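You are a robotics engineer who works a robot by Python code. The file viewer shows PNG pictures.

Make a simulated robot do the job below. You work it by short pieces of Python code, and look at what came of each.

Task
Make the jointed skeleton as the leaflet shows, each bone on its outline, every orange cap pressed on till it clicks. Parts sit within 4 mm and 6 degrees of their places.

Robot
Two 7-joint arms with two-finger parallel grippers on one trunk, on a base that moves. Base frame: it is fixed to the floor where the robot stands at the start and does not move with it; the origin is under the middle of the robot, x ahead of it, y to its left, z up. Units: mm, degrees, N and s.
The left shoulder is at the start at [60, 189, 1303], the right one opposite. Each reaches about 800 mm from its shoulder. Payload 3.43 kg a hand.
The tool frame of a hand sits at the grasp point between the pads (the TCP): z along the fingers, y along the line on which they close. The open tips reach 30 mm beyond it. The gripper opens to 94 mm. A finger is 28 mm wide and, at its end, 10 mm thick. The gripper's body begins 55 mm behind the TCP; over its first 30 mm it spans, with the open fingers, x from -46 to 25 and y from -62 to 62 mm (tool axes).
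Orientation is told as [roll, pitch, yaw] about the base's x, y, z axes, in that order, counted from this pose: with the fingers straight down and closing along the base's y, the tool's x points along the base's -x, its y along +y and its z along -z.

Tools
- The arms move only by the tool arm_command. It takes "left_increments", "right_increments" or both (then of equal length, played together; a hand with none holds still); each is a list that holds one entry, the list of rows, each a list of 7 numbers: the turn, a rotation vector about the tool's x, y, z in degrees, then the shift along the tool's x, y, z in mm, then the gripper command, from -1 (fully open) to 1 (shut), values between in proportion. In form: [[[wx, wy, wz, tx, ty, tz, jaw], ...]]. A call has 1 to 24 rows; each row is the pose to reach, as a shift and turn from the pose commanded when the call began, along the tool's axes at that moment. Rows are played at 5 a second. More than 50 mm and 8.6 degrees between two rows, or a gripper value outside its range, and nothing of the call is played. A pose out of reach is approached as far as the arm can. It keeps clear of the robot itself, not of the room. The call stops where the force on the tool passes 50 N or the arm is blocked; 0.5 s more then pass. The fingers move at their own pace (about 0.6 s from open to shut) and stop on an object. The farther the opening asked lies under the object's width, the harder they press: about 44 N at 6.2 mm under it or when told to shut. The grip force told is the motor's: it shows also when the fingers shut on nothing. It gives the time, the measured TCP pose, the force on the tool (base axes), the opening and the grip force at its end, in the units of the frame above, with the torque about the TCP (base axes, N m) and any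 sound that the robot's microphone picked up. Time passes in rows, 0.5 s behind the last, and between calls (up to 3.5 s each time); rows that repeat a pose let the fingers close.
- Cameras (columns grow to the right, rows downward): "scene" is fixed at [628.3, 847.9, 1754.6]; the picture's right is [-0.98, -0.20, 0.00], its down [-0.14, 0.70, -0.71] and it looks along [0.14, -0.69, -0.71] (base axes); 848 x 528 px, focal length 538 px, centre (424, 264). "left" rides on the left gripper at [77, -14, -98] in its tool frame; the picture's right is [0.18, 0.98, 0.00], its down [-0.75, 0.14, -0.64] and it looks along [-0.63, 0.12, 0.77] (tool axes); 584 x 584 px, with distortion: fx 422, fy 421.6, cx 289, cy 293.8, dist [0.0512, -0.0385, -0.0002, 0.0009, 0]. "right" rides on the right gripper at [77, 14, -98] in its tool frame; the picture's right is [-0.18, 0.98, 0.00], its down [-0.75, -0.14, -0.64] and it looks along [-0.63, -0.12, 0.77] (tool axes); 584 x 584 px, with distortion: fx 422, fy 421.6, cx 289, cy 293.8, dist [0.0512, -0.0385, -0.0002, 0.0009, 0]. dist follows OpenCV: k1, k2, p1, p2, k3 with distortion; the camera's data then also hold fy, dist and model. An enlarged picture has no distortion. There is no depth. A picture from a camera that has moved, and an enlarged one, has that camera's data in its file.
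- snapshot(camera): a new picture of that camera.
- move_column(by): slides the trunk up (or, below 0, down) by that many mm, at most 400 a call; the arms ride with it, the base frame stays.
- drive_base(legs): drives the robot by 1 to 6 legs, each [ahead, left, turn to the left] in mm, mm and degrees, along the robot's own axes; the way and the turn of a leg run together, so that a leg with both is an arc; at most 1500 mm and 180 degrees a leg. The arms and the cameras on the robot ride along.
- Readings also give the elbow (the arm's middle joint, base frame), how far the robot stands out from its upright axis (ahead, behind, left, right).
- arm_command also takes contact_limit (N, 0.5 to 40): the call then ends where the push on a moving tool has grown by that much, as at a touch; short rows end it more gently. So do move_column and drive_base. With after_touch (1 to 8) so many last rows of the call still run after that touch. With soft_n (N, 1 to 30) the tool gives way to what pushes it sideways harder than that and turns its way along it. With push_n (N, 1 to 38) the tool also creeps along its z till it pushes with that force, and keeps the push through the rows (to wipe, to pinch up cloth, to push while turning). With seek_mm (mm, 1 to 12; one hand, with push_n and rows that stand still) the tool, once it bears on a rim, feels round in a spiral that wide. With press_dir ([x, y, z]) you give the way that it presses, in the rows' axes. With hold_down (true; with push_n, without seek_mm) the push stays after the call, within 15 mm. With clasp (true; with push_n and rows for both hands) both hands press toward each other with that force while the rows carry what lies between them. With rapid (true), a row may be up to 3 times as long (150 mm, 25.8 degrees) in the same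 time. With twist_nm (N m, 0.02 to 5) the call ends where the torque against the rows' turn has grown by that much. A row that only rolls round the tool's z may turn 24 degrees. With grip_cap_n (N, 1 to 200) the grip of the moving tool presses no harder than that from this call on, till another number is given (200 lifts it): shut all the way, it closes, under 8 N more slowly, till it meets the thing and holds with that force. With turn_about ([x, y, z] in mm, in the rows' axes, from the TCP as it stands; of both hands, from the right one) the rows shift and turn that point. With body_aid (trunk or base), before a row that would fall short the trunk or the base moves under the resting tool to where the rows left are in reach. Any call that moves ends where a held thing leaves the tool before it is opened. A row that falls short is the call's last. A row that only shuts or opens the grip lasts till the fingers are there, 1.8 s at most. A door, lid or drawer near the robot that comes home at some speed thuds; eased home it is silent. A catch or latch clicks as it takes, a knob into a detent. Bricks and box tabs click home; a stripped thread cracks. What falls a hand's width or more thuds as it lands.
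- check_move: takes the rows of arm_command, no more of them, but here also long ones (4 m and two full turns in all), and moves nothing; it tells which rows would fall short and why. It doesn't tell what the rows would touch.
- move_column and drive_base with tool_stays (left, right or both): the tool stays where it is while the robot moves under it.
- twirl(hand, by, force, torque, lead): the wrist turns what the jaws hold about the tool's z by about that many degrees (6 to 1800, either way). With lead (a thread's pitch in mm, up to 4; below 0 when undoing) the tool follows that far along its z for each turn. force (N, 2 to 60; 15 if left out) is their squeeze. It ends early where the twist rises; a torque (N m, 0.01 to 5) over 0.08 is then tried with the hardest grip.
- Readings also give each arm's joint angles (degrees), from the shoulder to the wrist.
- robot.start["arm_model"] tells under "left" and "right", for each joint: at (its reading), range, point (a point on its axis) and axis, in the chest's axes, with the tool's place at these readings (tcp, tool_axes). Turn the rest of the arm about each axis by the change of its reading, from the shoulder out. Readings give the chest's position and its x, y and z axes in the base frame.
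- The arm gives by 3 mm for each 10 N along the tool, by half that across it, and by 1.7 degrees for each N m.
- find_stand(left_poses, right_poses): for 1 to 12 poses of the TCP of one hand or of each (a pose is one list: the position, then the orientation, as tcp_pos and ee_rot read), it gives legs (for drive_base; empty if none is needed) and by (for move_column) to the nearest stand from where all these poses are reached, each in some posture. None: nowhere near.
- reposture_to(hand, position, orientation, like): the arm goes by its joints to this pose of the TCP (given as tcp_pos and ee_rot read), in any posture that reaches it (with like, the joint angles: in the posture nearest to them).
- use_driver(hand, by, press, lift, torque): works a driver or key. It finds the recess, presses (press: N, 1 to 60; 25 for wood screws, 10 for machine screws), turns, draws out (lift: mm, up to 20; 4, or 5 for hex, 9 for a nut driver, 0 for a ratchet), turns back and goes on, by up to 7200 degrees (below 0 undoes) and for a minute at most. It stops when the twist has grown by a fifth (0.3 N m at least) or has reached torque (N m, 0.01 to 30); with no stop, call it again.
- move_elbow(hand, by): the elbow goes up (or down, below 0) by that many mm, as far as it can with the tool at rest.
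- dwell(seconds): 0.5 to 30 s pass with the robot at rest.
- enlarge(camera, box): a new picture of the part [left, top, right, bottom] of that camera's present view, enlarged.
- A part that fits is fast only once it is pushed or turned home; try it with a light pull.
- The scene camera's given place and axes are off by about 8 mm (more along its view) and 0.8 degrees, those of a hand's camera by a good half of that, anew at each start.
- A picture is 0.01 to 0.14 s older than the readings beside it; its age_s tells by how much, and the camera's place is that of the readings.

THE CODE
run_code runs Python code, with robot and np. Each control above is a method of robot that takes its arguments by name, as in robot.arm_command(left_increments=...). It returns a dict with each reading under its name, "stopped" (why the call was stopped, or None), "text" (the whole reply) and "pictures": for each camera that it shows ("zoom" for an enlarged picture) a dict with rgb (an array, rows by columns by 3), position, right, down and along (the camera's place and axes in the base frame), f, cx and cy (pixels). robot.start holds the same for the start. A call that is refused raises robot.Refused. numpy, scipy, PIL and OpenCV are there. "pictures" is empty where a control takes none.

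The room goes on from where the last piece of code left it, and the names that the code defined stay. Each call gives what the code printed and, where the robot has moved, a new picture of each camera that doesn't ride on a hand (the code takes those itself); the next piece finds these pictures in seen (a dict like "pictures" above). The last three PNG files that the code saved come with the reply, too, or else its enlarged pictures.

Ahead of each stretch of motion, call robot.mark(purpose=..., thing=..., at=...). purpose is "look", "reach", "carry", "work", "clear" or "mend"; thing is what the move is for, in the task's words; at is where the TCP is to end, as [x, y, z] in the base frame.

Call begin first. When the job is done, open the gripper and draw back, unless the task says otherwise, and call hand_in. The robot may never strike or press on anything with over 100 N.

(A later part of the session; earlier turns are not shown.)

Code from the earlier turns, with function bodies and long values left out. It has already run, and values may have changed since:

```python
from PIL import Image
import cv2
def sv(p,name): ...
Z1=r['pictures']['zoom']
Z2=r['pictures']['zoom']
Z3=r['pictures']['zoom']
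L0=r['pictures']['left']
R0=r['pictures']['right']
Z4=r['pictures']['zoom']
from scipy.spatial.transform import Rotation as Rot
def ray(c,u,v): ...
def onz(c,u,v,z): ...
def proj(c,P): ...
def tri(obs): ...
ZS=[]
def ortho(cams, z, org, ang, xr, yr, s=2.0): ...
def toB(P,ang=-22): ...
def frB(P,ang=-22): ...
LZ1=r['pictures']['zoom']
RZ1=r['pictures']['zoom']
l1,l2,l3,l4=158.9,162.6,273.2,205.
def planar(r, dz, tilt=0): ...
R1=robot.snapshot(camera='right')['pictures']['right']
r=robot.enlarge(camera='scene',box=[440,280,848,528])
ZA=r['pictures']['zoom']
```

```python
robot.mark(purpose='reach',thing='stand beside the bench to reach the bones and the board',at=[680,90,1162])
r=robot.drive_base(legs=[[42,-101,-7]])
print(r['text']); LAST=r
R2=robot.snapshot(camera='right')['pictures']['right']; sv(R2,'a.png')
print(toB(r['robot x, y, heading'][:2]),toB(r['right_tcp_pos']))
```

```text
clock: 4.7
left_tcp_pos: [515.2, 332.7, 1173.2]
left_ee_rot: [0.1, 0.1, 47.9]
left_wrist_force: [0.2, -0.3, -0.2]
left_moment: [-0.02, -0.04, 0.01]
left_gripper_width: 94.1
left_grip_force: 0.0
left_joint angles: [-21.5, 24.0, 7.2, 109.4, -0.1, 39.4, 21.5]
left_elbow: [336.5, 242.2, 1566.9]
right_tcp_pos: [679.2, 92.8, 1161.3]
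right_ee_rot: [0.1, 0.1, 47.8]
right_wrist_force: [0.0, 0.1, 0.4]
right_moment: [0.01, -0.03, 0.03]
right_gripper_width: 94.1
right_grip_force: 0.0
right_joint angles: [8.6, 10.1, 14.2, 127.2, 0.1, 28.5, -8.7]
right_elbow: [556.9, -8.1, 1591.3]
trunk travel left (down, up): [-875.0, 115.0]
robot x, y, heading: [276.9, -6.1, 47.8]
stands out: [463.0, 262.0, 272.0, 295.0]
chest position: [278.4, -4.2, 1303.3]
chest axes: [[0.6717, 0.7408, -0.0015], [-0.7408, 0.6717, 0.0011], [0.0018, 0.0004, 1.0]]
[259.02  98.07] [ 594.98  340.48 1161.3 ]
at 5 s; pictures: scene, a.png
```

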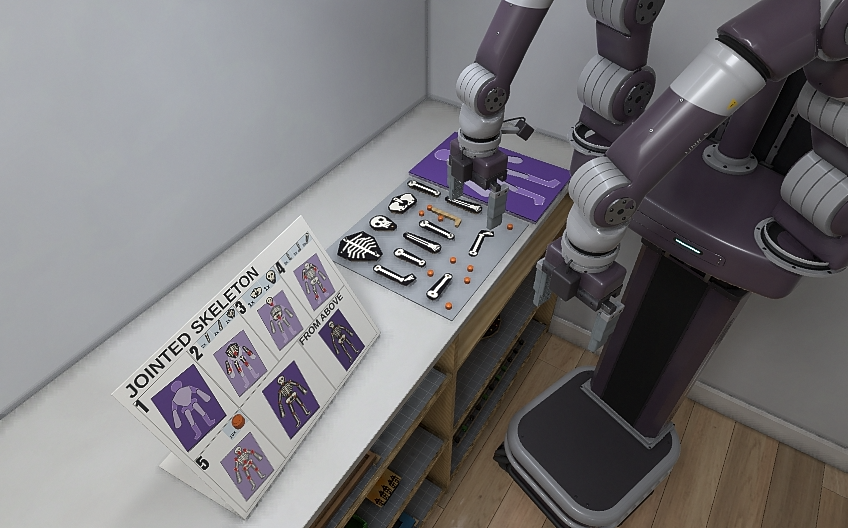

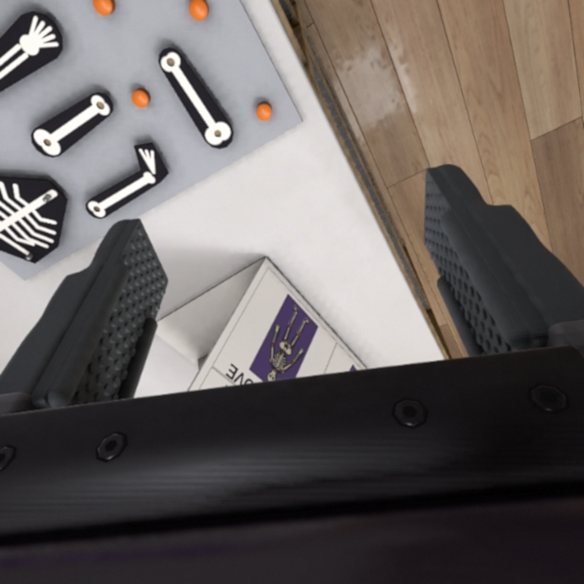

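```python
from scipy.spatial.transform import Slerp
from scipy.interpolate import PchipInterpolator
R00=np.diag([-1.,1,-1])
def Rrpy(rpy): return Rot.from_euler('xyz',rpy,degrees=True).as_matrix()@R00
def rpyR(R): return Rot.from_matrix(R@R00).as_euler('xyz',degrees=True)
def jawv(w): return float(np.clip(1-2*w/94.,-1,1))
CMD={'p':np.array(LAST['right_tcp_pos'],float),'R':Rrpy(LAST['right_ee_rot']),'j':-1.}
LOG=[];PICS=[]
def rows_for(poses):
    rows=[]
    for p,R,j in poses:
        w=np.degrees(Rot.from_matrix(CMD['R'].T@R).as_rotvec());t=CMD['R'].T@(p-CMD['p'])
        rows.append([float(x) for x in np.r_[w,t,j]])
    return rows
def show(r):
    print('t',r['clock'],'stop',r['stopped'],'| tcpB',toB(r['right_tcp_pos']),'rot',r['right_ee_rot'],'| cmdB',toB(CMD['p']),rpyR(CMD['R']),'| F',r['right_wrist_force'],'M',r['right_moment'],'w',r['right_gripper_width'],'g',r['right_grip_force'])
    known=('clock','left_','right_','trunk','robot x','stands','chest')
    for l in r['text'].split('\n'):
        if not l.startswith(known): print('   >',l)
def play(poses,**kw):
    global LAST
    r=robot.arm_command(right_increments=[rows_for(poses)],**kw);LAST=r
    if r['stopped'] is None and 'push_n' not in kw and 'soft_n' not in kw:
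        CMD['p'],CMD['R']=poses[-1][0].copy(),poses[-1][1].copy()
    else:
        CMD['p']=np.array(r['right_tcp_pos'],float);CMD['R']=poses[-1][1].copy()
    CMD['j']=poses[-1][2]
    LOG.append((dict(CMD),{k:v for k,v in r.items() if k!='pictures'}));show(r);return r
def path(pts,yaw=None,w=None,R=None,vmax=42.,rmax=7.5,rnd=25.,jspan=(0,1),rspan=(0,1),nmin=2,hold=0):
    """pts: way points (base frame); corners rounded; eased timing"""
    P=[CMD['p']]+[np.array(p,float) for p in pts]
    D=[P[0]]
    for i in range(1,len(P)-1):
        a,b,c=P[i-1],P[i],P[i+1];la,lc=np.linalg.norm(b-a),np.linalg.norm(c-b)
        s=b+(a-b)/la*min(rnd,la*.5);e=b+(c-b)/lc*min(rnd,lc*.5)
        D+=[(1-t)**2*s+2*t*(1-t)*b+t*t*e for t in np.linspace(0,1,12)]
    D.append(P[-1]);D=np.array(D);S=np.r_[0,np.cumsum(np.linalg.norm(np.diff(D,axis=0),axis=1))];L=S[-1]
    R1=R if R is not None else (CMD['R'] if yaw is None else Rrpy([0,0,yaw]))
    rv=Rot.from_matrix(R1@CMD['R'].T).as_rotvec()
    j1=CMD['j'] if w is None else jawv(w)
    for n in range(nmin,25-hold):
        t=np.arange(1,n+1)/n;a=.3
        s=np.where(t<a,t*t/(2*a*(1-a)),np.where(t>1-a,1-(1-t)**2/(2*a*(1-a)),(t-a/2)/(1-a)))
        sr=np.clip((s-rspan[0])/(rspan[1]-rspan[0]),0,1);sj=np.clip((s-jspan[0])/(jspan[1]-jspan[0]),0,1)
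        if np.diff(np.r_[0,s]).max()*L<=vmax and np.diff(np.r_[0,sr]).max()*np.degrees(np.linalg.norm(rv))<=rmax:break
    out=[(np.array([np.interp(si*L,S,D[:,k]) for k in range(3)]),Rot.from_rotvec(rv*ri).as_matrix()@CMD['R'],CMD['j']+(j1-CMD['j'])*ji) for si,ri,ji in zip(s,sr,sj)]
    return out+[out[-1]]*hold
def snap(name=None):
    r=robot.snapshot(camera='right');c=r['pictures']['right']
    c['tcp']=np.array(LAST['right_tcp_pos'],float);c['rot']=np.array(LAST['right_ee_rot'],float);c['cmd']=dict(CMD);c['w']=LAST['right_gripper_width'];c['q']=LAST['right_joint angles']
    PICS.append(c)
    if name: sv(c,name)
    return c
R2b=snap()
for c,t,ro in [(R0,robot.start['right_tcp_pos'],robot.start['right_ee_rot']),(R1,[556.9,169.9,1162.9],[0.1,0.1,54.8]),(R2,R2b['tcp'],R2b['rot']),(R2b,R2b['tcp'],R2b['rot'])]:
    Rt=Rrpy(ro);print(Rt.T@(c['position']-np.array(t)),np.round(Rt.T@c['right'],4).tolist(),np.round(Rt.T@c['along'],4).tolist())
robot.mark(purpose='reach',thing='first thigh bone',at=list(frB((783,158,890))))
r=play(path([frB((680,270,1075))],yaw=8))
c=snap('a.png');print(len(PICS)-1)
```

```text
[ 74.79  14.24 -96.84] [-0.1818, 0.9833, 0.0015] [-0.6314, -0.1178, 0.7664]
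[ 77.63  12.83 -97.64] [-0.1843, 0.9829, 0.0013] [-0.6318, -0.1196, 0.7659]
[ 78.06  12.83 -98.24] [-0.1849, 0.9827, -0.0004] [-0.6311, -0.1184, 0.7665]
[ 78.06  12.83 -98.24] [-0.1849, 0.9827, -0.0004] [-0.6311, -0.1184, 0.7665]
t 7.2 stop None | tcpB [ 678.55  269.51 1077.8 ] rot [0.1, 0.1, 8.0] | cmdB [ 680.  270. 1075.] [0. 0. 8.] | F [0.0, 0.5, -0.8] M [0.0, -0.04, -0.04] w 94.1 g 0.0
   > right joints allow a turn about the tool's z of: [160.0, -180.0]
1
at 7 s; pictures: scene, a.png
```

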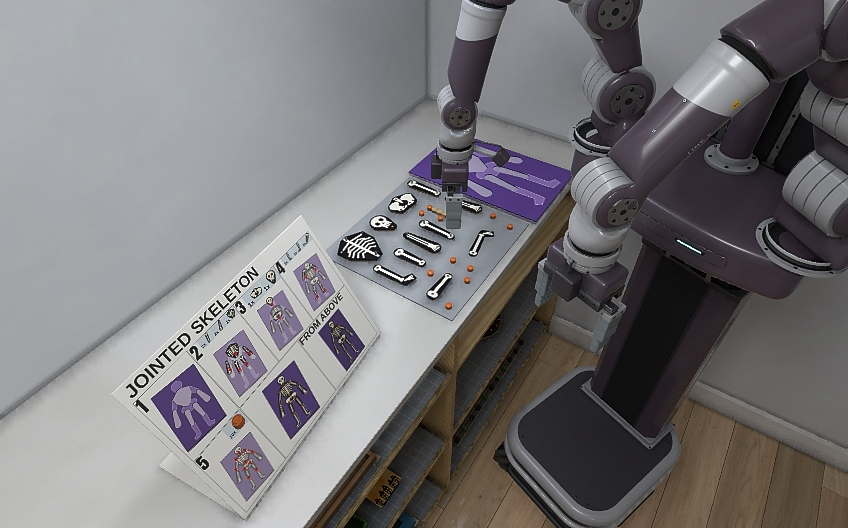

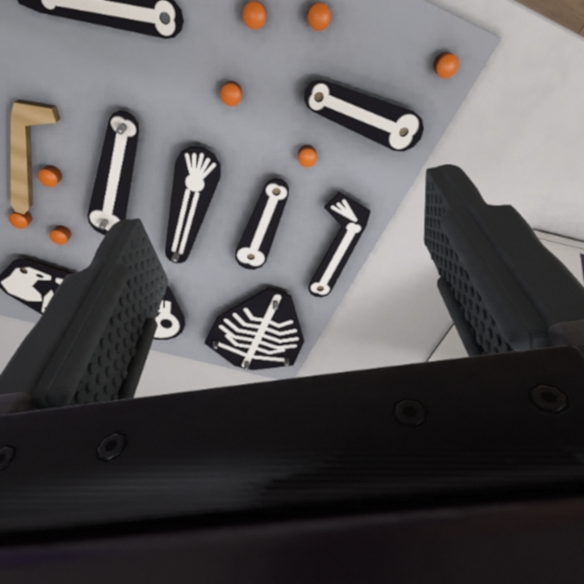

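```python
import time
def hires(k=3,box=(0,0,584,390),name=None):
    """tiles of enlarged pictures joined into one pinhole picture, k times the size"""
    base=snap();T=584./k;st=T-10
    nx=int(np.ceil((box[2]-box[0]-T)/st))+1;ny=int(np.ceil((box[3]-box[1]-T)/st))+1
    xs=np.linspace(box[0],box[2]-T,nx) if nx>1 else [(box[0]+box[2]-T)/2];ys=np.linspace(box[1],box[3]-T,ny) if ny>1 else [(box[1]+box[3]-T)/2]
    W,H=int((box[2]-box[0])*k),int((box[3]-box[1])*k)
    out=np.zeros((H,W,3),np.uint8);best=np.full((H,W),-1.,np.float32)
    f=422.*k;cx=(289-box[0])*k;cy=(293.8-box[1])*k
    U,V=np.meshgrid(np.arange(W),np.arange(H));info=[]
    for y in ys:
        for x in xs:
            z=robot.enlarge(camera='right',box=[float(x),float(y),float(x+T),float(y+T)])['pictures']['zoom']
            u=((U-cx)/f*z['f']+z['cx']).astype(np.float32);v=((V-cy)/f*z['f']+z['cy']).astype(np.float32)
            m=np.minimum(np.minimum(u,583-u),np.minimum(v,583-v));kk=(m>0)&(m>best)
            out[kk]=cv2.remap(z['rgb'],u,v,cv2.INTER_LINEAR)[kk];best[kk]=m[kk];info.append((round(x,1),round(y,1),z['f'],z['cx'],z['cy']))
    c={kk:vv for kk,vv in base.items() if kk not in('dist','fy','model','rgb')};c.update(rgb=out,f=f,cx=cx,cy=cy,raw=base,info=info,zalong=z['along'])
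    PICS[-1]=c
    if name: sv(c,name)
    return c
t0=time.time();H1=hires(3,name='a.png');print(time.time()-t0,H1['info'],H1['zalong'],H1['along'])
r=play(path([frB((735,200,1000))],yaw=-14))
H2=hires(3,name='b.png')
```

```text
20.50196599960327 [(np.float64(0.0), np.float64(0.0), 1279.7, 865.8, 879.9), (np.float64(129.8), np.float64(0.0), 1274.9, 477.4, 877.7), (np.float64(259.6), np.float64(0.0), 1278.1, 88.7, 879.0), (np.float64(389.3), np.float64(0.0), 1283.4, -298.9, 880.3), (np.float64(0.0), np.float64(97.7), 1278.5, 865.5, 588.3), (np.float64(129.8), np.float64(97.7), 1272.2, 477.3, 587.0), (np.float64(259.6), np.float64(97.7), 1274.9, 88.7, 587.8), (np.float64(389.3), np.float64(97.7), 1279.7, -297.8, 588.3), (np.float64(0.0), np.float64(195.3), 1270.6, 862.6, 295.3), (np.float64(129.8), np.float64(195.3), 1268.5, 476.8, 295.3), (np.float64(259.6), np.float64(195.3), 1268.5, 89.7, 295.3), (np.float64(389.3), np.float64(195.3), 1271.6, -295.1, 295.3)] [ 0.64 -0.03 -0.77] [ 0.64 -0.03 -0.77]
t 8.6 stop None | tcpB [ 733.46  199.27 1001.3 ] rot [-0.1, 0.1, -14.0] | cmdB [ 735.  200. 1000.] [  0.   0. -14.] | F [0.8, -0.3, -0.8] M [0.01, 0.01, -0.01] w 94.1 g 0.1
   > right joints allow a turn about the tool's z of: [320.0, -350.0]
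at 9 s; pictures: scene, a.png, b.png
```

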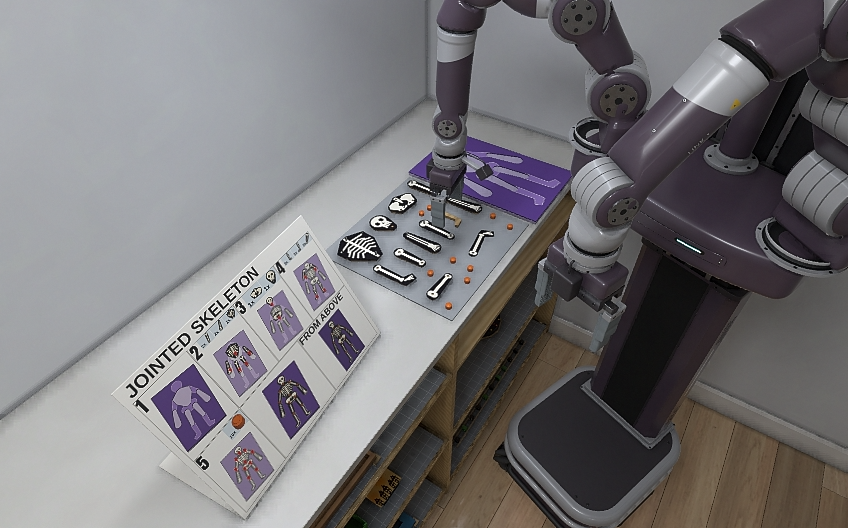

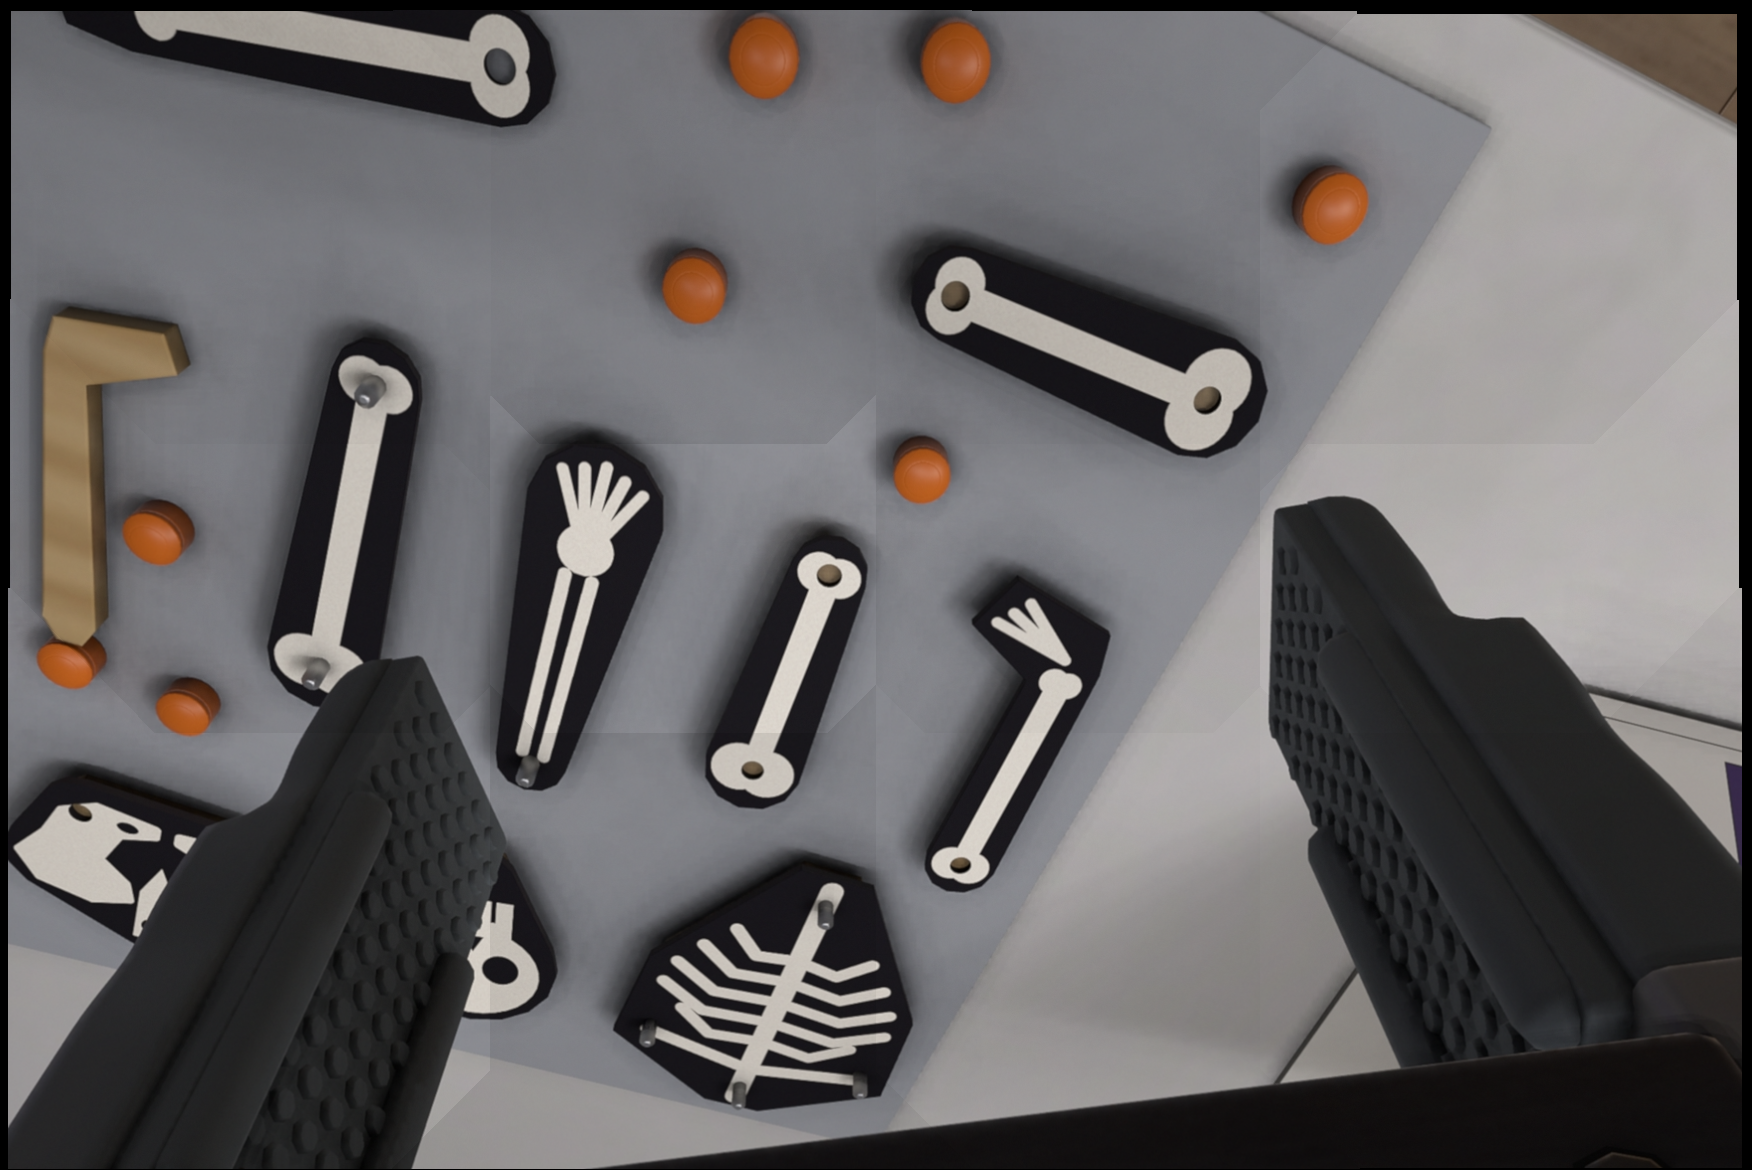

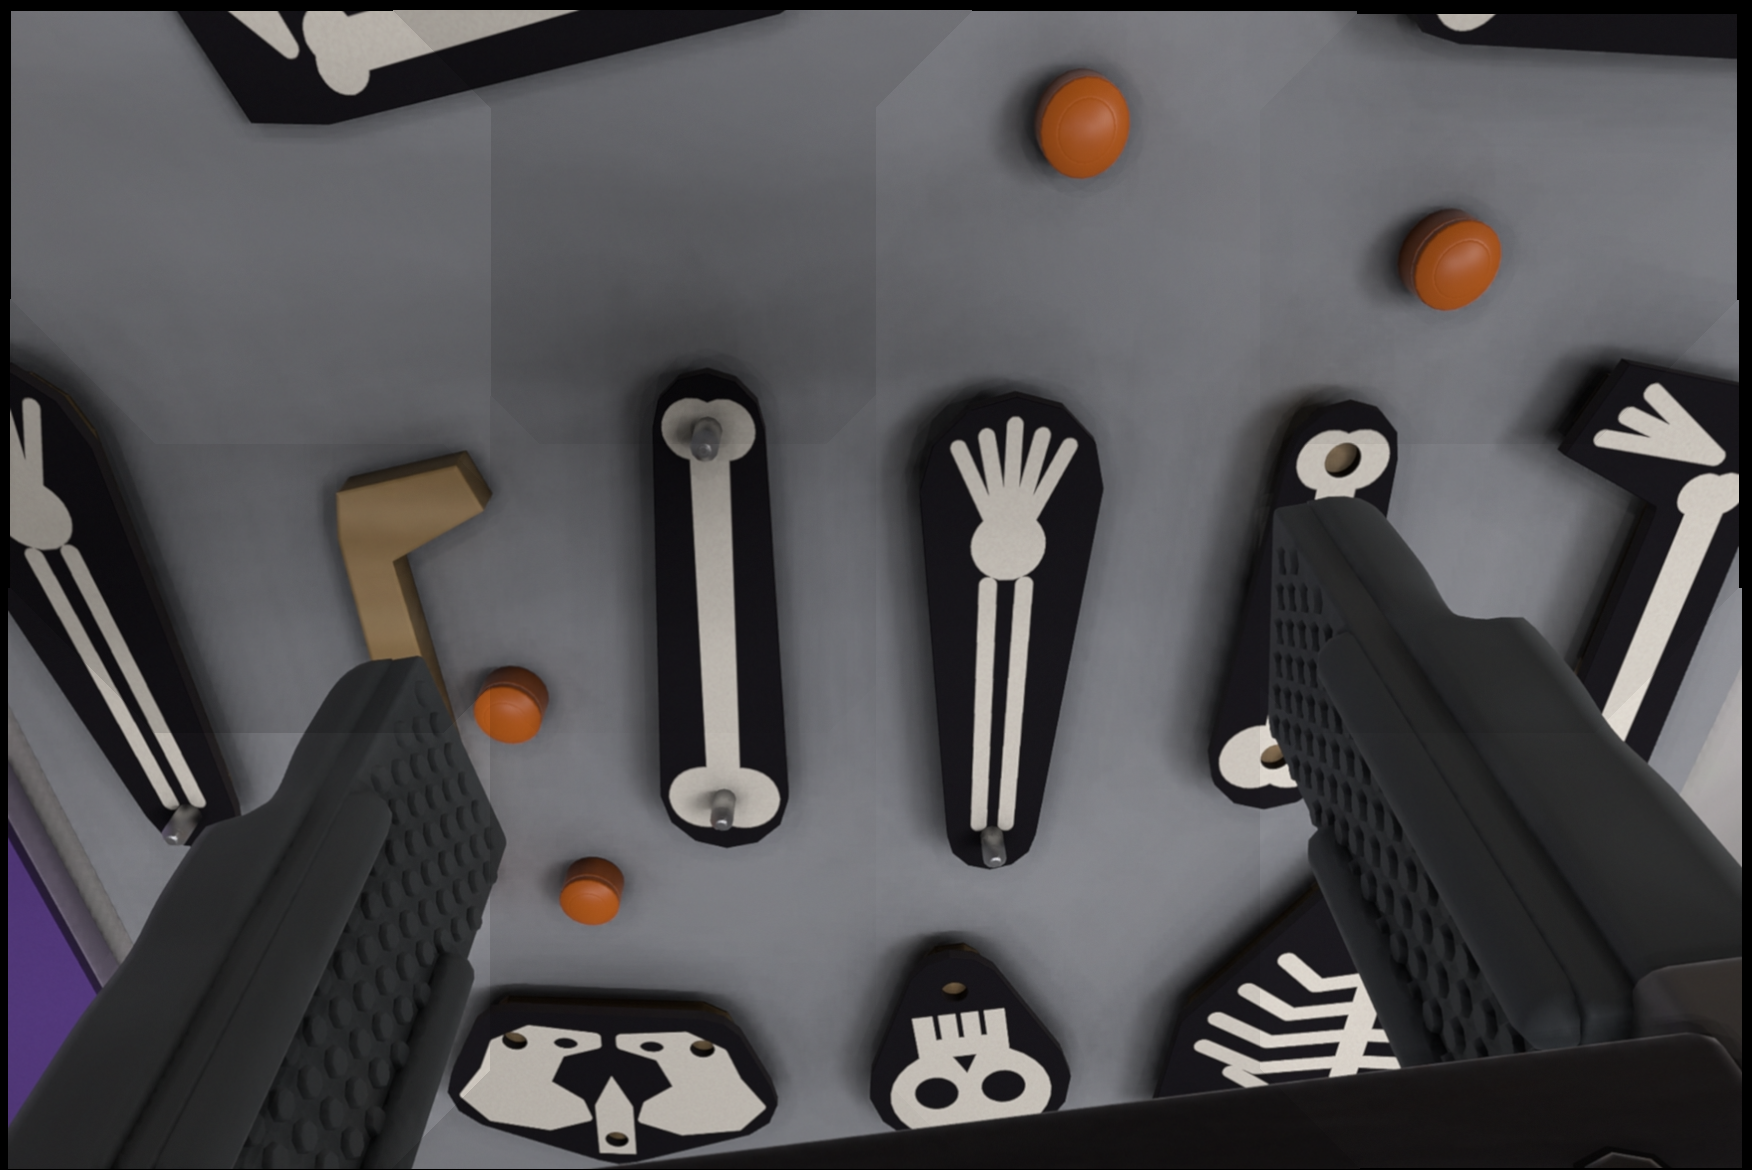

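```python
from scipy.optimize import least_squares
a_,t_=np.radians(10.6),np.radians(40)
Mr=np.array([-np.sin(a_),np.cos(a_),0]);Ma=np.array([-np.sin(t_)*np.cos(a_),-np.sin(t_)*np.sin(a_),np.cos(t_)]);Md=np.cross(Ma,Mr)
M0=np.c_[Mr,Md,Ma];m0=np.array([77.,14,-98]);print(M0.T)
def camR(c): return np.c_[c['right'],c['down'],c['along']]
def orth(R): return Rot.from_matrix(R).as_matrix()
def toolprior(c):
    R1=Rrpy(c['rot']);R2=orth(camR(c))@M0.T
    R=Rot.from_matrix([R1,R2]).mean().as_matrix()
    return .6*c['tcp']+.4*(np.array(c['position'])-R@m0),R
def withpose(c,p,R):
    d=dict(c);d.update(position=p,right=R[:,0],down=R[:,1],along=R[:,2]);return d
R0.update(tcp=np.array(robot.start['right_tcp_pos']),rot=robot.start['right_ee_rot']);R1.update(tcp=np.array([556.9,169.9,1162.9]),rot=[.1,.1,54.8])
for c in (H1,H2):
    p,R=toolprior(c);print(p,c['tcp'],c['cmd']['p'],rpyR(R),c['rot'])
for o in [[(H1,828,574),(H2,1342,458)],[(H1,752,769),(H2,1273,757)],[(H1,80,812),(H2,514,1040)],[(H1,585,551),(H2,1008,545)],[(H1,828,574),(H2,1342,458),(Z1,552,345)]]:
    P,e=tri(o);print(toB(P),e)
print(toB(onz(H2,707,428,858)),toB(onz(H2,724,797,858)))
```

```text
[[-0.18  0.98  0.  ]
 [-0.75 -0.14 -0.64]
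 [-0.63 -0.12  0.77]]
[ 730.3    -4.09 1077.54] [ 730.1   -4.3 1077.8] [ 731.63   -4.39 1075.  ] [0.08 0.1  8.04] [0.1 0.1 8. ]
[ 754.92  -90.2  1001.21] [ 754.7  -90.  1001.3] [ 756.4  -89.9 1000. ] [ -0.08   0.11 -13.93] [ -0.1   0.1 -14. ]
[747.7  283.72 875.38] [0.3, 0.3]
[814.15 282.61 873.08] [0.3, 0.3]
[896.38  98.74 872.11] [0.6, 0.6]
[760.66 223.87 878.17] [0.4, 0.4]
[751.2  285.24 870.48] [1.1, 1.7, 2.5]
[743.45 167.57 858.  ] [830.32 160.77 858.  ]
at 9 s; pictures: none, as the robot has not moved
```

```python
def orth_img(c,z,xr,yr,s=4.,interp=cv2.INTER_LINEAR):
    xs=xr[1]-np.arange(int((xr[1]-xr[0])*s))/s;ys=yr[1]-np.arange(int((yr[1]-yr[0])*s))/s
    X,Y=np.meshgrid(xs,ys,indexing='ij');P=frB([X.ravel(),Y.ravel(),np.full(X.size,float(z))]).T
    uv=proj(c,P).astype(np.float32).reshape(X.shape+(2,))
    im=cv2.remap(c['rgb'],uv[...,0],uv[...,1],interp)
    h,w=c['rgb'].shape[:2];ok=(uv[...,0]>2)&(uv[...,0]<w-3)&(uv[...,1]>2)&(uv[...,1]<h-3)
    return im,ok
def joinz(zs,k=6):
    f=538.*k;box=(325,120,595,330);W,H=int((box[2]-box[0])*k),int((box[3]-box[1])*k);cx=(424-box[0])*k;cy=(264-box[1])*k
    U,V=np.meshgrid(np.arange(W),np.arange(H));out=np.zeros((H,W,3),np.uint8);best=np.full((H,W),-1.,np.float32)
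    for z in zs:
        u=((U-cx)/f*z['f']+z['cx']).astype(np.float32);v=((V-cy)/f*z['f']+z['cy']).astype(np.float32)
        m=np.minimum(np.minimum(u,847-u),np.minimum(v,527-v));kk=(m>0)&(m>best)
        out[kk]=cv2.remap(z['rgb'],u,v,cv2.INTER_LINEAR)[kk];best[kk]=m[kk]
    c={k_:zs[0][k_] for k_ in('position','right','down','along')};c.update(rgb=out,f=f,cx=cx,cy=cy);return c
SH=joinz(ZS)
# man-picked correspondences for the first pass
obs0={'uaK':[(H1,828,574),(H2,1342,458),('S',Z1,552,345),(R2,97.5,105)],'uaS':[(H1,752,769),(H2,1273,757),('S',Z1,416,282),(R2,48,140.5)],
'pv':[(H1,80,812),(H2,514,1040),('S',Z2,199,182)],'palm':[(H1,585,551),(H2,1008,545),('S',Z1,603,243)],
'ubK':[(H1,955,295),('S',Z4,499,246),(R2,170.5,61),(R1,8,89)],'ubS':[(H1,1207,399),('S',Z4,406,354),(R2,217,133),(R1,62.5,159.5)],
'shA':[(H1,960,864),('S',Z4,76,197),(R2,96,208)],'sk':[(H2,954,990),('S',Z1,375,128)],'pv2':[(H2,701,1047),('S',Z2,128,237)],'pv3':[(H2,616,1138),('S',Z2,97,175)]}
def s2(c,u,v): return ((u-c['cx'])/c['f']*SH['f']+SH['cx'],(v-c['cy'])/c['f']*SH['f']+SH['cy'])
CAMS=[H1,H2,R1,R2,R0]
def ci(c): return [i for i,k in enumerate(CAMS) if k is c][0]
OBS=[]
for k,v in obs0.items():
    OBS.append(dict(z='top',o=[(-1,*s2(*o[1:]),1.) if o[0]=='S' else (ci(o[0]),o[1],o[2],1. if 'raw' in o[0] else .7) for o in v]))
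OBS.append(dict(z=None,o=[(-1,*s2(Z3,817,231),2),(4,103,214,1.5)]));OBS.append(dict(z=None,o=[(-1,*s2(Z3,608,500),2),(4,334,259,1.5)]))
FING=[((14,-47.05,30),(419,657)),((-14,-47.05,30),(505,845)),((14,47.05,30),(1276,510)),((-14,47.05,30),(1270,735))]
def BA(OBS,x0=None,verbose=True):
    n=len(CAMS);pri=[toolprior(c) for c in CAMS];zn=sorted({o['z'] for o in OBS if o['z']})
    def cams(x):
        m=m0+x[:3];M=Rot.from_rotvec(np.radians(x[3:6])).as_matrix()@M0;out=[]
        for i,(p,R) in enumerate(pri):
            d=x[12+6*i:18+6*i];Rt=Rot.from_rotvec(np.radians(d[3:])).as_matrix()@R
            out.append(withpose(CAMS[i],p+d[:3]+Rt@m,Rt@M))
        out.append(withpose(SH,np.array(SH['position'])+x[6:9],Rot.from_rotvec(np.radians(x[9:12])).as_matrix()@orth(camR(SH))))
        return out,m,M
    # rays in camera frame
    rr=[]
    for k,o in enumerate(OBS):
        for i,u,v,s in o['o']:
            c=(CAMS+[SH])[i];d=np.linalg.solve(camR(c),ray(c,u,v)[1]);rr.append((k,i%(n+1),d[0]/d[2],d[1]/d[2],c['f']/s))
    rr=np.array(rr);K=rr[:,0].astype(int);I=rr[:,1].astype(int);zi=np.array([zn.index(o['z']) if o['z'] else -1 for o in OBS])
    def pts(x,cs):
        Ps=np.array([c['position'] for c in cs])[I];Rs=np.array([camR(c) for c in cs])[I]
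        d=np.einsum('nij,nj->ni',Rs,np.c_[rr[:,2],rr[:,3],np.ones(len(rr))]);d/=np.linalg.norm(d,axis=1)[:,None]
        w=(rr[:,4]*d[:,2]/(Ps[:,2]-865))**2
        Mx=(np.eye(3)-d[:,:,None]*d[:,None,:])*w[:,None,None];A=np.zeros((len(OBS),3,3));b=np.zeros((len(OBS),3))
        np.add.at(A,K,Mx);np.add.at(b,K,np.einsum('nij,nj->ni',Mx,Ps))
        h=zi>=0;A[h,2,2]+=1e5;b[h,2]+=1e5*x[12+6*n:][zi[h]]
        P=np.linalg.solve(A,b[:,:,None])[:,:,0];q=np.einsum('nji,nj->ni',Rs,P[K]-Ps)
        return P,(q[:,:2]/q[:,2:]-rr[:,2:4])*rr[:,4:5]
    def res(x):
        cs,m,M=cams(x);P,e=pts(x,cs);e=e.ravel();e=e/np.sqrt(1+(e/2.)**2)**.8
        fc=withpose(H1,m,M);ef=np.concatenate([(proj(fc,np.array(p,float))[0]-uv)/3. for p,uv in FING])
        return np.r_[e,ef,x[:3]/4,x[3:6]/.5,x[6:9]/8,x[9:12]/.8,(x[12:12+6*n].reshape(n,6)/[.8,.8,.8,.06,.06,.06]).ravel()]
    if x0 is None or len(x0)!=12+6*n+len(zn): x0=np.r_[np.zeros(12+6*n),[868.]*len(zn)]
    s=least_squares(res,x0,x_scale='jac');cs,m,M=cams(s.x);P,e=pts(s.x,cs)
    sd=np.sqrt(np.diag(np.linalg.inv(s.jac.T@s.jac)))
    if verbose:
        print('mount',s.x[:6],'sd',sd[:6],'\nscene',s.x[6:12],'\nposes\n',s.x[12:12+6*n].reshape(n,6),'\nz',dict(zip(zn,s.x[12+6*n:].round(2))),sd[12+6*n:])
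        print('n',len(OBS),'med err',[(i,int((I==i).sum()),round(float(np.median(np.linalg.norm(e[I==i],axis=1))),2)) for i in range(n+1) if (I==i).any()])
        print('fingers',[(proj(withpose(H1,m,M),np.array(p,float))[0]-uv).round(1).tolist() for p,uv in FING])
    return dict(x=s.x,cams=cs,m=m,M=M,P=P,z=dict(zip(zn,s.x[12+6*n:])),e=e,K=K,I=I)
S=BA(OBS)
ims=[orth_img(S['cams'][i],S['z']['top'],(600,980),(-10,400),2.)[0] for i in (0,1,-1)]
g=[cv2.cvtColor(i,cv2.COLOR_RGB2GRAY) for i in ims]
Image.fromarray(np.dstack(g)).save('a.png')
```

```text
Traceback (most recent call last):
  File "code16", line 67, in <module>
    S=BA(OBS)
  File "code16", line 32, in BA
    n=len(CAMS);pri=[toolprior(c) for c in CAMS];zn=sorted({o['z'] for o in OBS if o['z']})
                     ~~~~~~~~~^^^
  File "code15", line 10, in toolprior
    R1=Rrpy(c['rot']);R2=orth(camR(c))@M0.T
            ~^^^^^^^
KeyError: 'rot'
at 9 s; pictures: none, as the robot has not moved
```

```python
R2.update(tcp=R2b['tcp'],rot=R2b['rot'])
S=BA(OBS)
ims=[orth_img(S['cams'][i],S['z']['top'],(600,980),(-10,400),2.)[0] for i in (0,1,-1)]
g=[cv2.cvtColor(i,cv2.COLOR_RGB2GRAY) for i in ims]
Image.fromarray(np.dstack(g)).save('a.png')
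```

```text
mount [-1.79  0.55  2.68 -0.3   0.16 -0.31] sd [0.49 0.6  0.5  0.16 0.17 0.17] 
scene [-2.14  6.25 -1.95 -0.04 -0.59 -0.75] 
poses
 [[ 0.3  -0.04 -0.27  0.02 -0.01 -0.01]
 [-0.11  0.23  0.22  0.    0.   -0.01]
 [-0.06 -0.22 -0.09 -0.01  0.   -0.  ]
 [-0.14  0.01  0.1  -0.   -0.    0.01]
 [ 0.03 -0.03  0.05 -0.   -0.    0.  ]] 
z {'top': np.float64(871.26)} [1.61]
n 12 med err [(0, 7, 0.57), (1, 7, 0.46), (2, 2, 0.55), (3, 5, 0.63), (4, 2, 0.72), (5, 12, 0.47)]
fingers [[-0.9, -1.7], [2.5, 3.4], [-0.8, -0.0], [-0.6, -1.2]]
at 9 s; pictures: a.png
```

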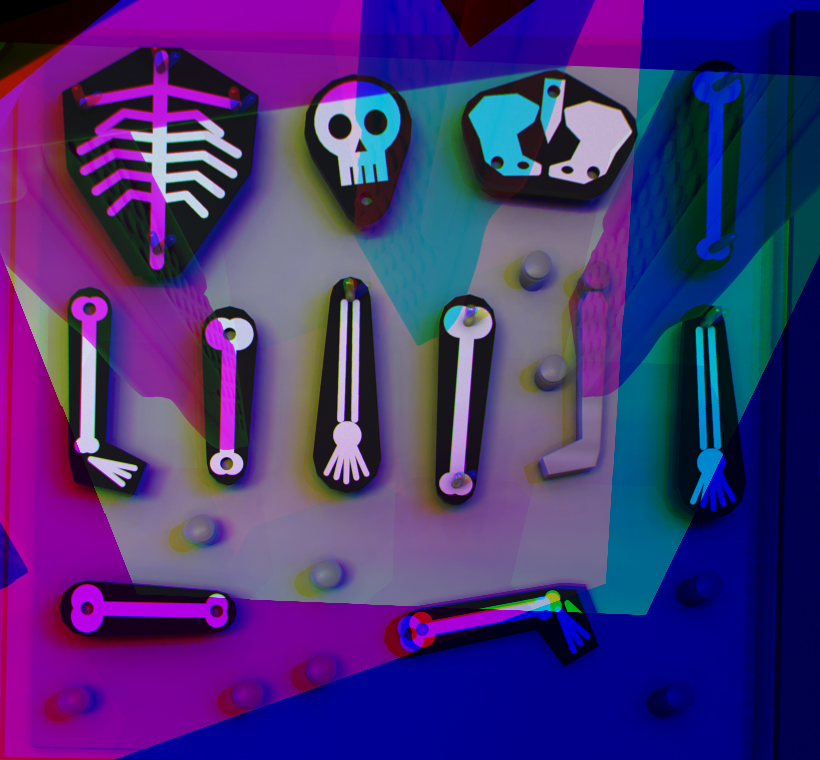

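```python
h1,h2,sc=S['cams'][0],S['cams'][1],S['cams'][-1]
def T(*o):
    P,e=tri(list(o));return toB(P),e
print('shinB hole',T((h1,499,66),(sc,*s2(Z2,559,497))))
print('mat corner',T((h1,1490,128),(sc,*s2(Z4,524,514))))
print('riser top',T((h1,178,378),(h2,483,511),(sc,*s2(Z2,449,330))), 'bottom',T((h1,190,365),(h2,492,493),(sc,*s2(Z2,449,344))))
print('riser top2',T((h1,168,338),(h2,458,467),(sc,*s2(Z2,470,333))))
print('board',toB(S['P'][-2]),toB(S['P'][-1]))
print('pin top',T((h1,366,397),(h2,705,450),(sc,*s2(Z1,726,169))),T((h1,526,778),(h2,995,859),(sc,*s2(Z1,462,161))))
robot.mark(purpose='reach',thing='first thigh bone',at=list(frB((778,169.5,898))))
r=play(path([frB((776,170,925))],yaw=-25.5,w=40))
H3=hires(3,box=(95,0,485,390),name='a.png')
```

```text
shinB hole (array([667.06, 187.5 , 863.03]), [0.0, 0.0])
mat corner (array([606.59, 389.77, 858.94]), [0.6, 0.6])
riser top (array([753.19, 127.66, 867.76]), [0.4, 0.1, 0.6]) bottom (array([752.91, 127.5 , 859.95]), [0.3, 0.2, 0.5])
riser top2 (array([744.32, 125.42, 868.38]), [0.4, 0.2, 0.5])
board [ 581.65 -243.56  866.12] [585.87   6.03 865.82]
pin top (array([737.67, 172.91, 881.53]), [0.4, 0.5, 0.1]) (array([830.79, 225.29, 881.26]), [0.5, 0.1, 0.4])
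t 9.7 stop None | tcpB [774.12 168.03 927.5 ] rot [0.0, 0.4, -25.6] | cmdB [776. 170. 925.] [  0.    0.  -25.5] | F [-0.2, -0.4, -0.1] M [-0.06, -0.05, -0.02] w 39.9 g 0.0
   > right joints allow a turn about the tool's z of: [310.0, -350.0]
at 10 s; pictures: scene, a.png
```

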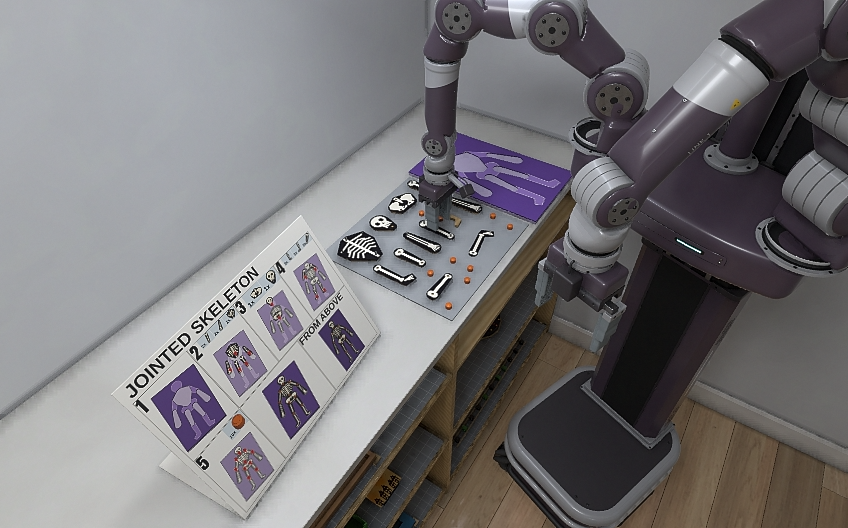

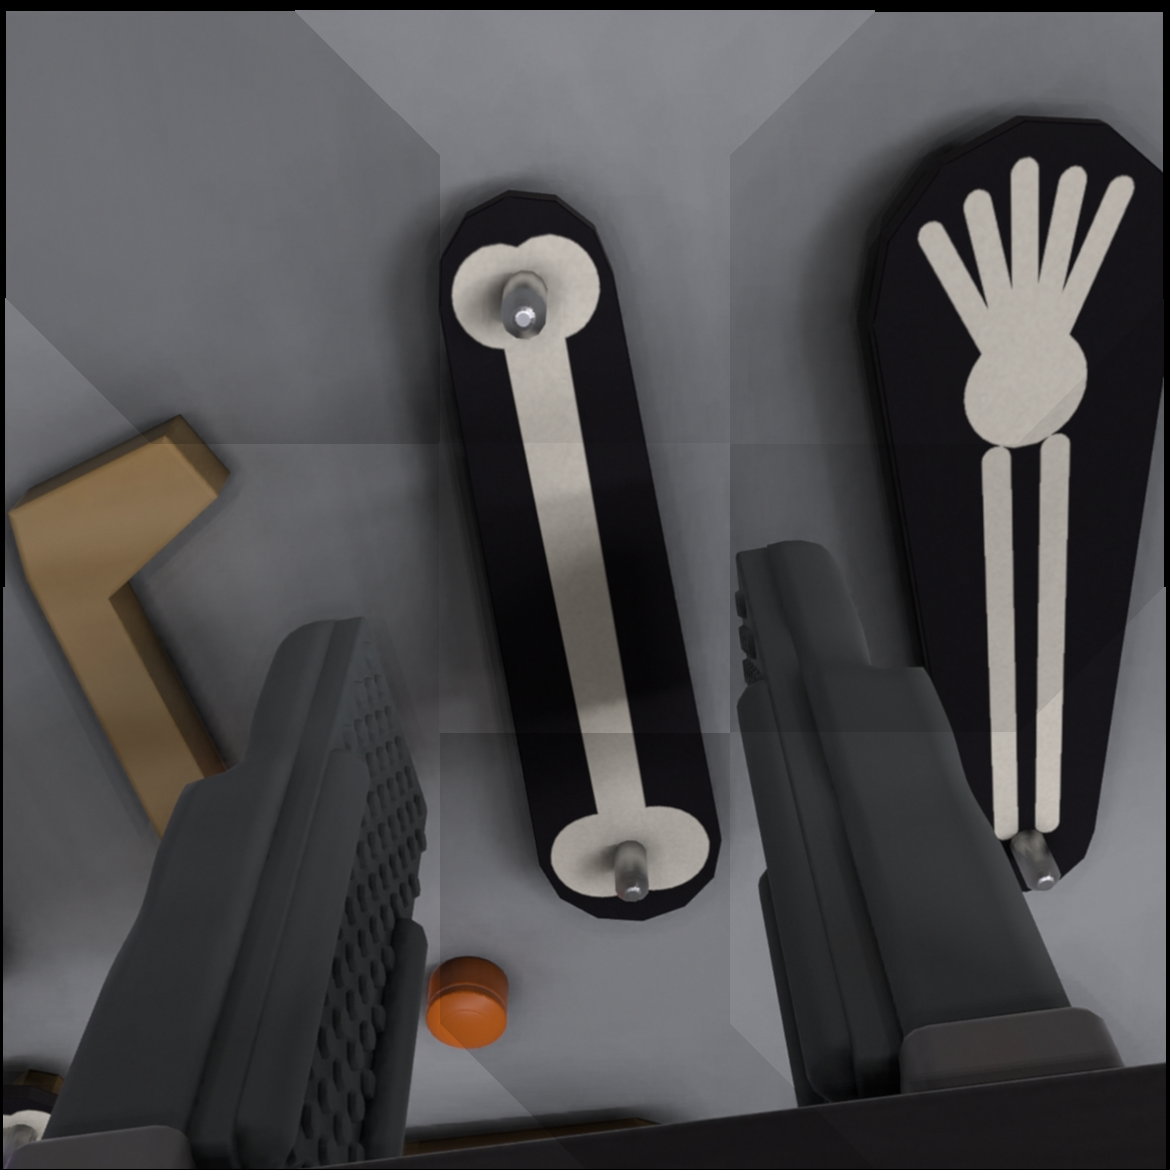

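```python
XR,YR,SS=(600,980),(-10,400),5.
def gray(im): return cv2.cvtColor(im,cv2.COLOR_RGB2GRAY).astype(np.float32)
def o2B(col,row,xr=XR,yr=YR,s=SS): return np.array([xr[1]-row/s,yr[1]-col/s])
def B2o(x,y,xr=XR,yr=YR,s=SS): return np.array([(yr[1]-y)*s,(xr[1]-x)*s])
def paint(g):
    # 0..1 picture of the white paint, evened for shade
    hi=cv2.GaussianBlur(cv2.dilate(g,np.ones((31,31))),(0,0),6);lo=cv2.GaussianBlur(cv2.erode(g,np.ones((31,31))),(0,0),6)
    return cv2.GaussianBlur(np.clip(((g-lo)/np.maximum(hi-lo,40)-.5)*2.5+.5,0,1),(0,0),1.2)
def submatch(a,b,c,r,h=18,sr=14):
    t=a[r-h:r+h+1,c-h:c+h+1];w=b[r-h-sr:r+h+sr+1,c-h-sr:c+h+sr+1]
    if w.shape!=(2*(h+sr)+1,)*2: return None
    m=cv2.matchTemplate(w,t,cv2.TM_CCOEFF_NORMED);j,i=np.unravel_index(m.argmax(),m.shape)
    if not(0<i<2*sr and 0<j<2*sr): return None
    q=m[j-1:j+2,i-1:i+2].astype(float);g=np.array([q[1,2]-q[1,0],q[2,1]-q[0,1]])/2
    Hh=np.array([[q[1,2]+q[1,0]-2*q[1,1],(q[2,2]+q[0,0]-q[0,2]-q[2,0])/4],[0,q[2,1]+q[0,1]-2*q[1,1]]]);Hh[1,0]=Hh[0,1]
    if np.linalg.eigvalsh(Hh).max()>-2e-3: return None
    d=-np.linalg.solve(Hh,g)
    return c+i-sr+d[0],r+j-sr+d[1],m[j,i]
def automatch(S,idx):
    z=S['z']['top'];sc=S['cams'][-1];im,ok=orth_img(sc,z,XR,YR,SS,cv2.INTER_CUBIC);g=gray(im);ref=paint(g)
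    white=(g>200).astype(np.uint8);dark=(g<55).astype(np.uint8);other=((cv2.dilate(white,np.ones((5,5)))==0)&(cv2.dilate(dark,np.ones((5,5)))==0)).astype(np.uint8)
    mask=(cv2.dilate(white,np.ones((7,7)))>0)&(cv2.dilate(dark,np.ones((9,9)))>0)&(cv2.dilate(other,np.ones((25,25)))==0)
    c0,r0=B2o(715,205).astype(int);mask[r0:,c0:]=False
    F=cv2.goodFeaturesToTrack(ref,400,.03,20,mask=mask.astype(np.uint8),blockSize=13)[:,0].astype(int)
    obs=[dict(z='top',o=[(-1,*proj(sc,frB([*o2B(c,r),z]))[0],.5)]) for c,r in F]
    for i in idx:
        c=S['cams'][i];im2,ok=orth_img(c,z,XR,YR,SS,cv2.INTER_CUBIC);b=paint(gray(im2))
        for o,(cc,rr) in zip(obs,F):
            if not ok[rr,cc]:continue
            m=submatch(ref,b,cc,rr,h=14)
            if m and m[2]>.96: o['o'].append((i,*proj(c,frB([*o2B(m[0],m[1]),z]))[0],.8 if 'raw' in c else .4))
    return [o for o in obs if len(o['o'])>1]
CAMS.append(H3)
OBS0=[o for o in OBS]
OBS0.append(dict(z=None,o=[(0,366,397,1),(1,705,450,1),(5,524,317,1)]));OBS0.append(dict(z=None,o=[(0,526,778,1),(1,995,859,1),(5,1044,882,1)]))
OBS0.append(dict(z=None,o=[(0,178,378,1),(1,483,511,1),(5,218,497,1),(-1,*s2(Z2,449,330),1)]))
OBS0.append(dict(z='top',o=[(0,585,551,1),(1,1008,545,1),(5,1025,386,2)]))
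FING+= [((14,-19.95,30),(362+285,616)),((14,19.95,30),(736+285,552))]
S=BA(OBS0,verbose=False)
for it in range(2):
    OB=automatch(S,[0,1,2,3,5]);S=BA(OBS0[10:]+OB,S['x'],verbose=it==1)
print(toB(S['P'][2]),toB(S['P'][3]),toB(S['P'][4]))
```

```text
mount [-2.07 -0.31  2.66 -0.56  0.26 -0.45] sd [0.29 0.24 0.43 0.05 0.06 0.12] 
scene [ 0.68  6.21 -0.53  0.04 -0.41 -0.77] 
poses
 [[ 0.09 -0.2  -0.52  0.01 -0.    0.  ]
 [-0.77  0.35  0.02  0.05  0.    0.01]
 [ 0.25 -0.3   0.3  -0.01 -0.01 -0.01]
 [ 0.09 -0.31  0.47 -0.   -0.   -0.04]
 [ 0.09 -0.08  0.1  -0.01 -0.    0.  ]
 [ 0.25  0.48 -0.36 -0.01  0.    0.03]] 
z {'top': np.float64(870.64)} [1.02]
n 128 med err [(0, 99, 0.23), (1, 87, 0.19), (2, 7, 0.46), (3, 47, 0.64), (4, 2, 0.71), (5, 17, 0.34), (6, 125, 0.26)]
fingers [[-1.4, -2.0], [1.7, 3.9], [0.4, -0.3], [-0.1, -1.2], [5.2, -0.7], [-5.0, 1.7]]
[738.23 172.72 878.26] [830.8  225.77 879.95] [752.59 128.18 867.18]
at 10 s; pictures: none, as the robot has not moved
```

```python
def crop(c,u,v,h=40,k=5): return cv2.resize(cv2.convertScaleAbs(c['rgb'][int(v)-h:int(v)+h,int(u)-h:int(u)+h],alpha=1.8),None,fx=k,fy=k,interpolation=cv2.INTER_CUBIC)
Image.fromarray(np.vstack([np.hstack([crop(H1,419,657),crop(H1,505,845),crop(H1,1276,510),crop(H1,1270,735)]),np.hstack([crop(H3,362,616),crop(H3,425,810),crop(H3,736,552),crop(H3,922,668)])])).save('a.png')
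```

```text
at 10 s; pictures: a.png
```

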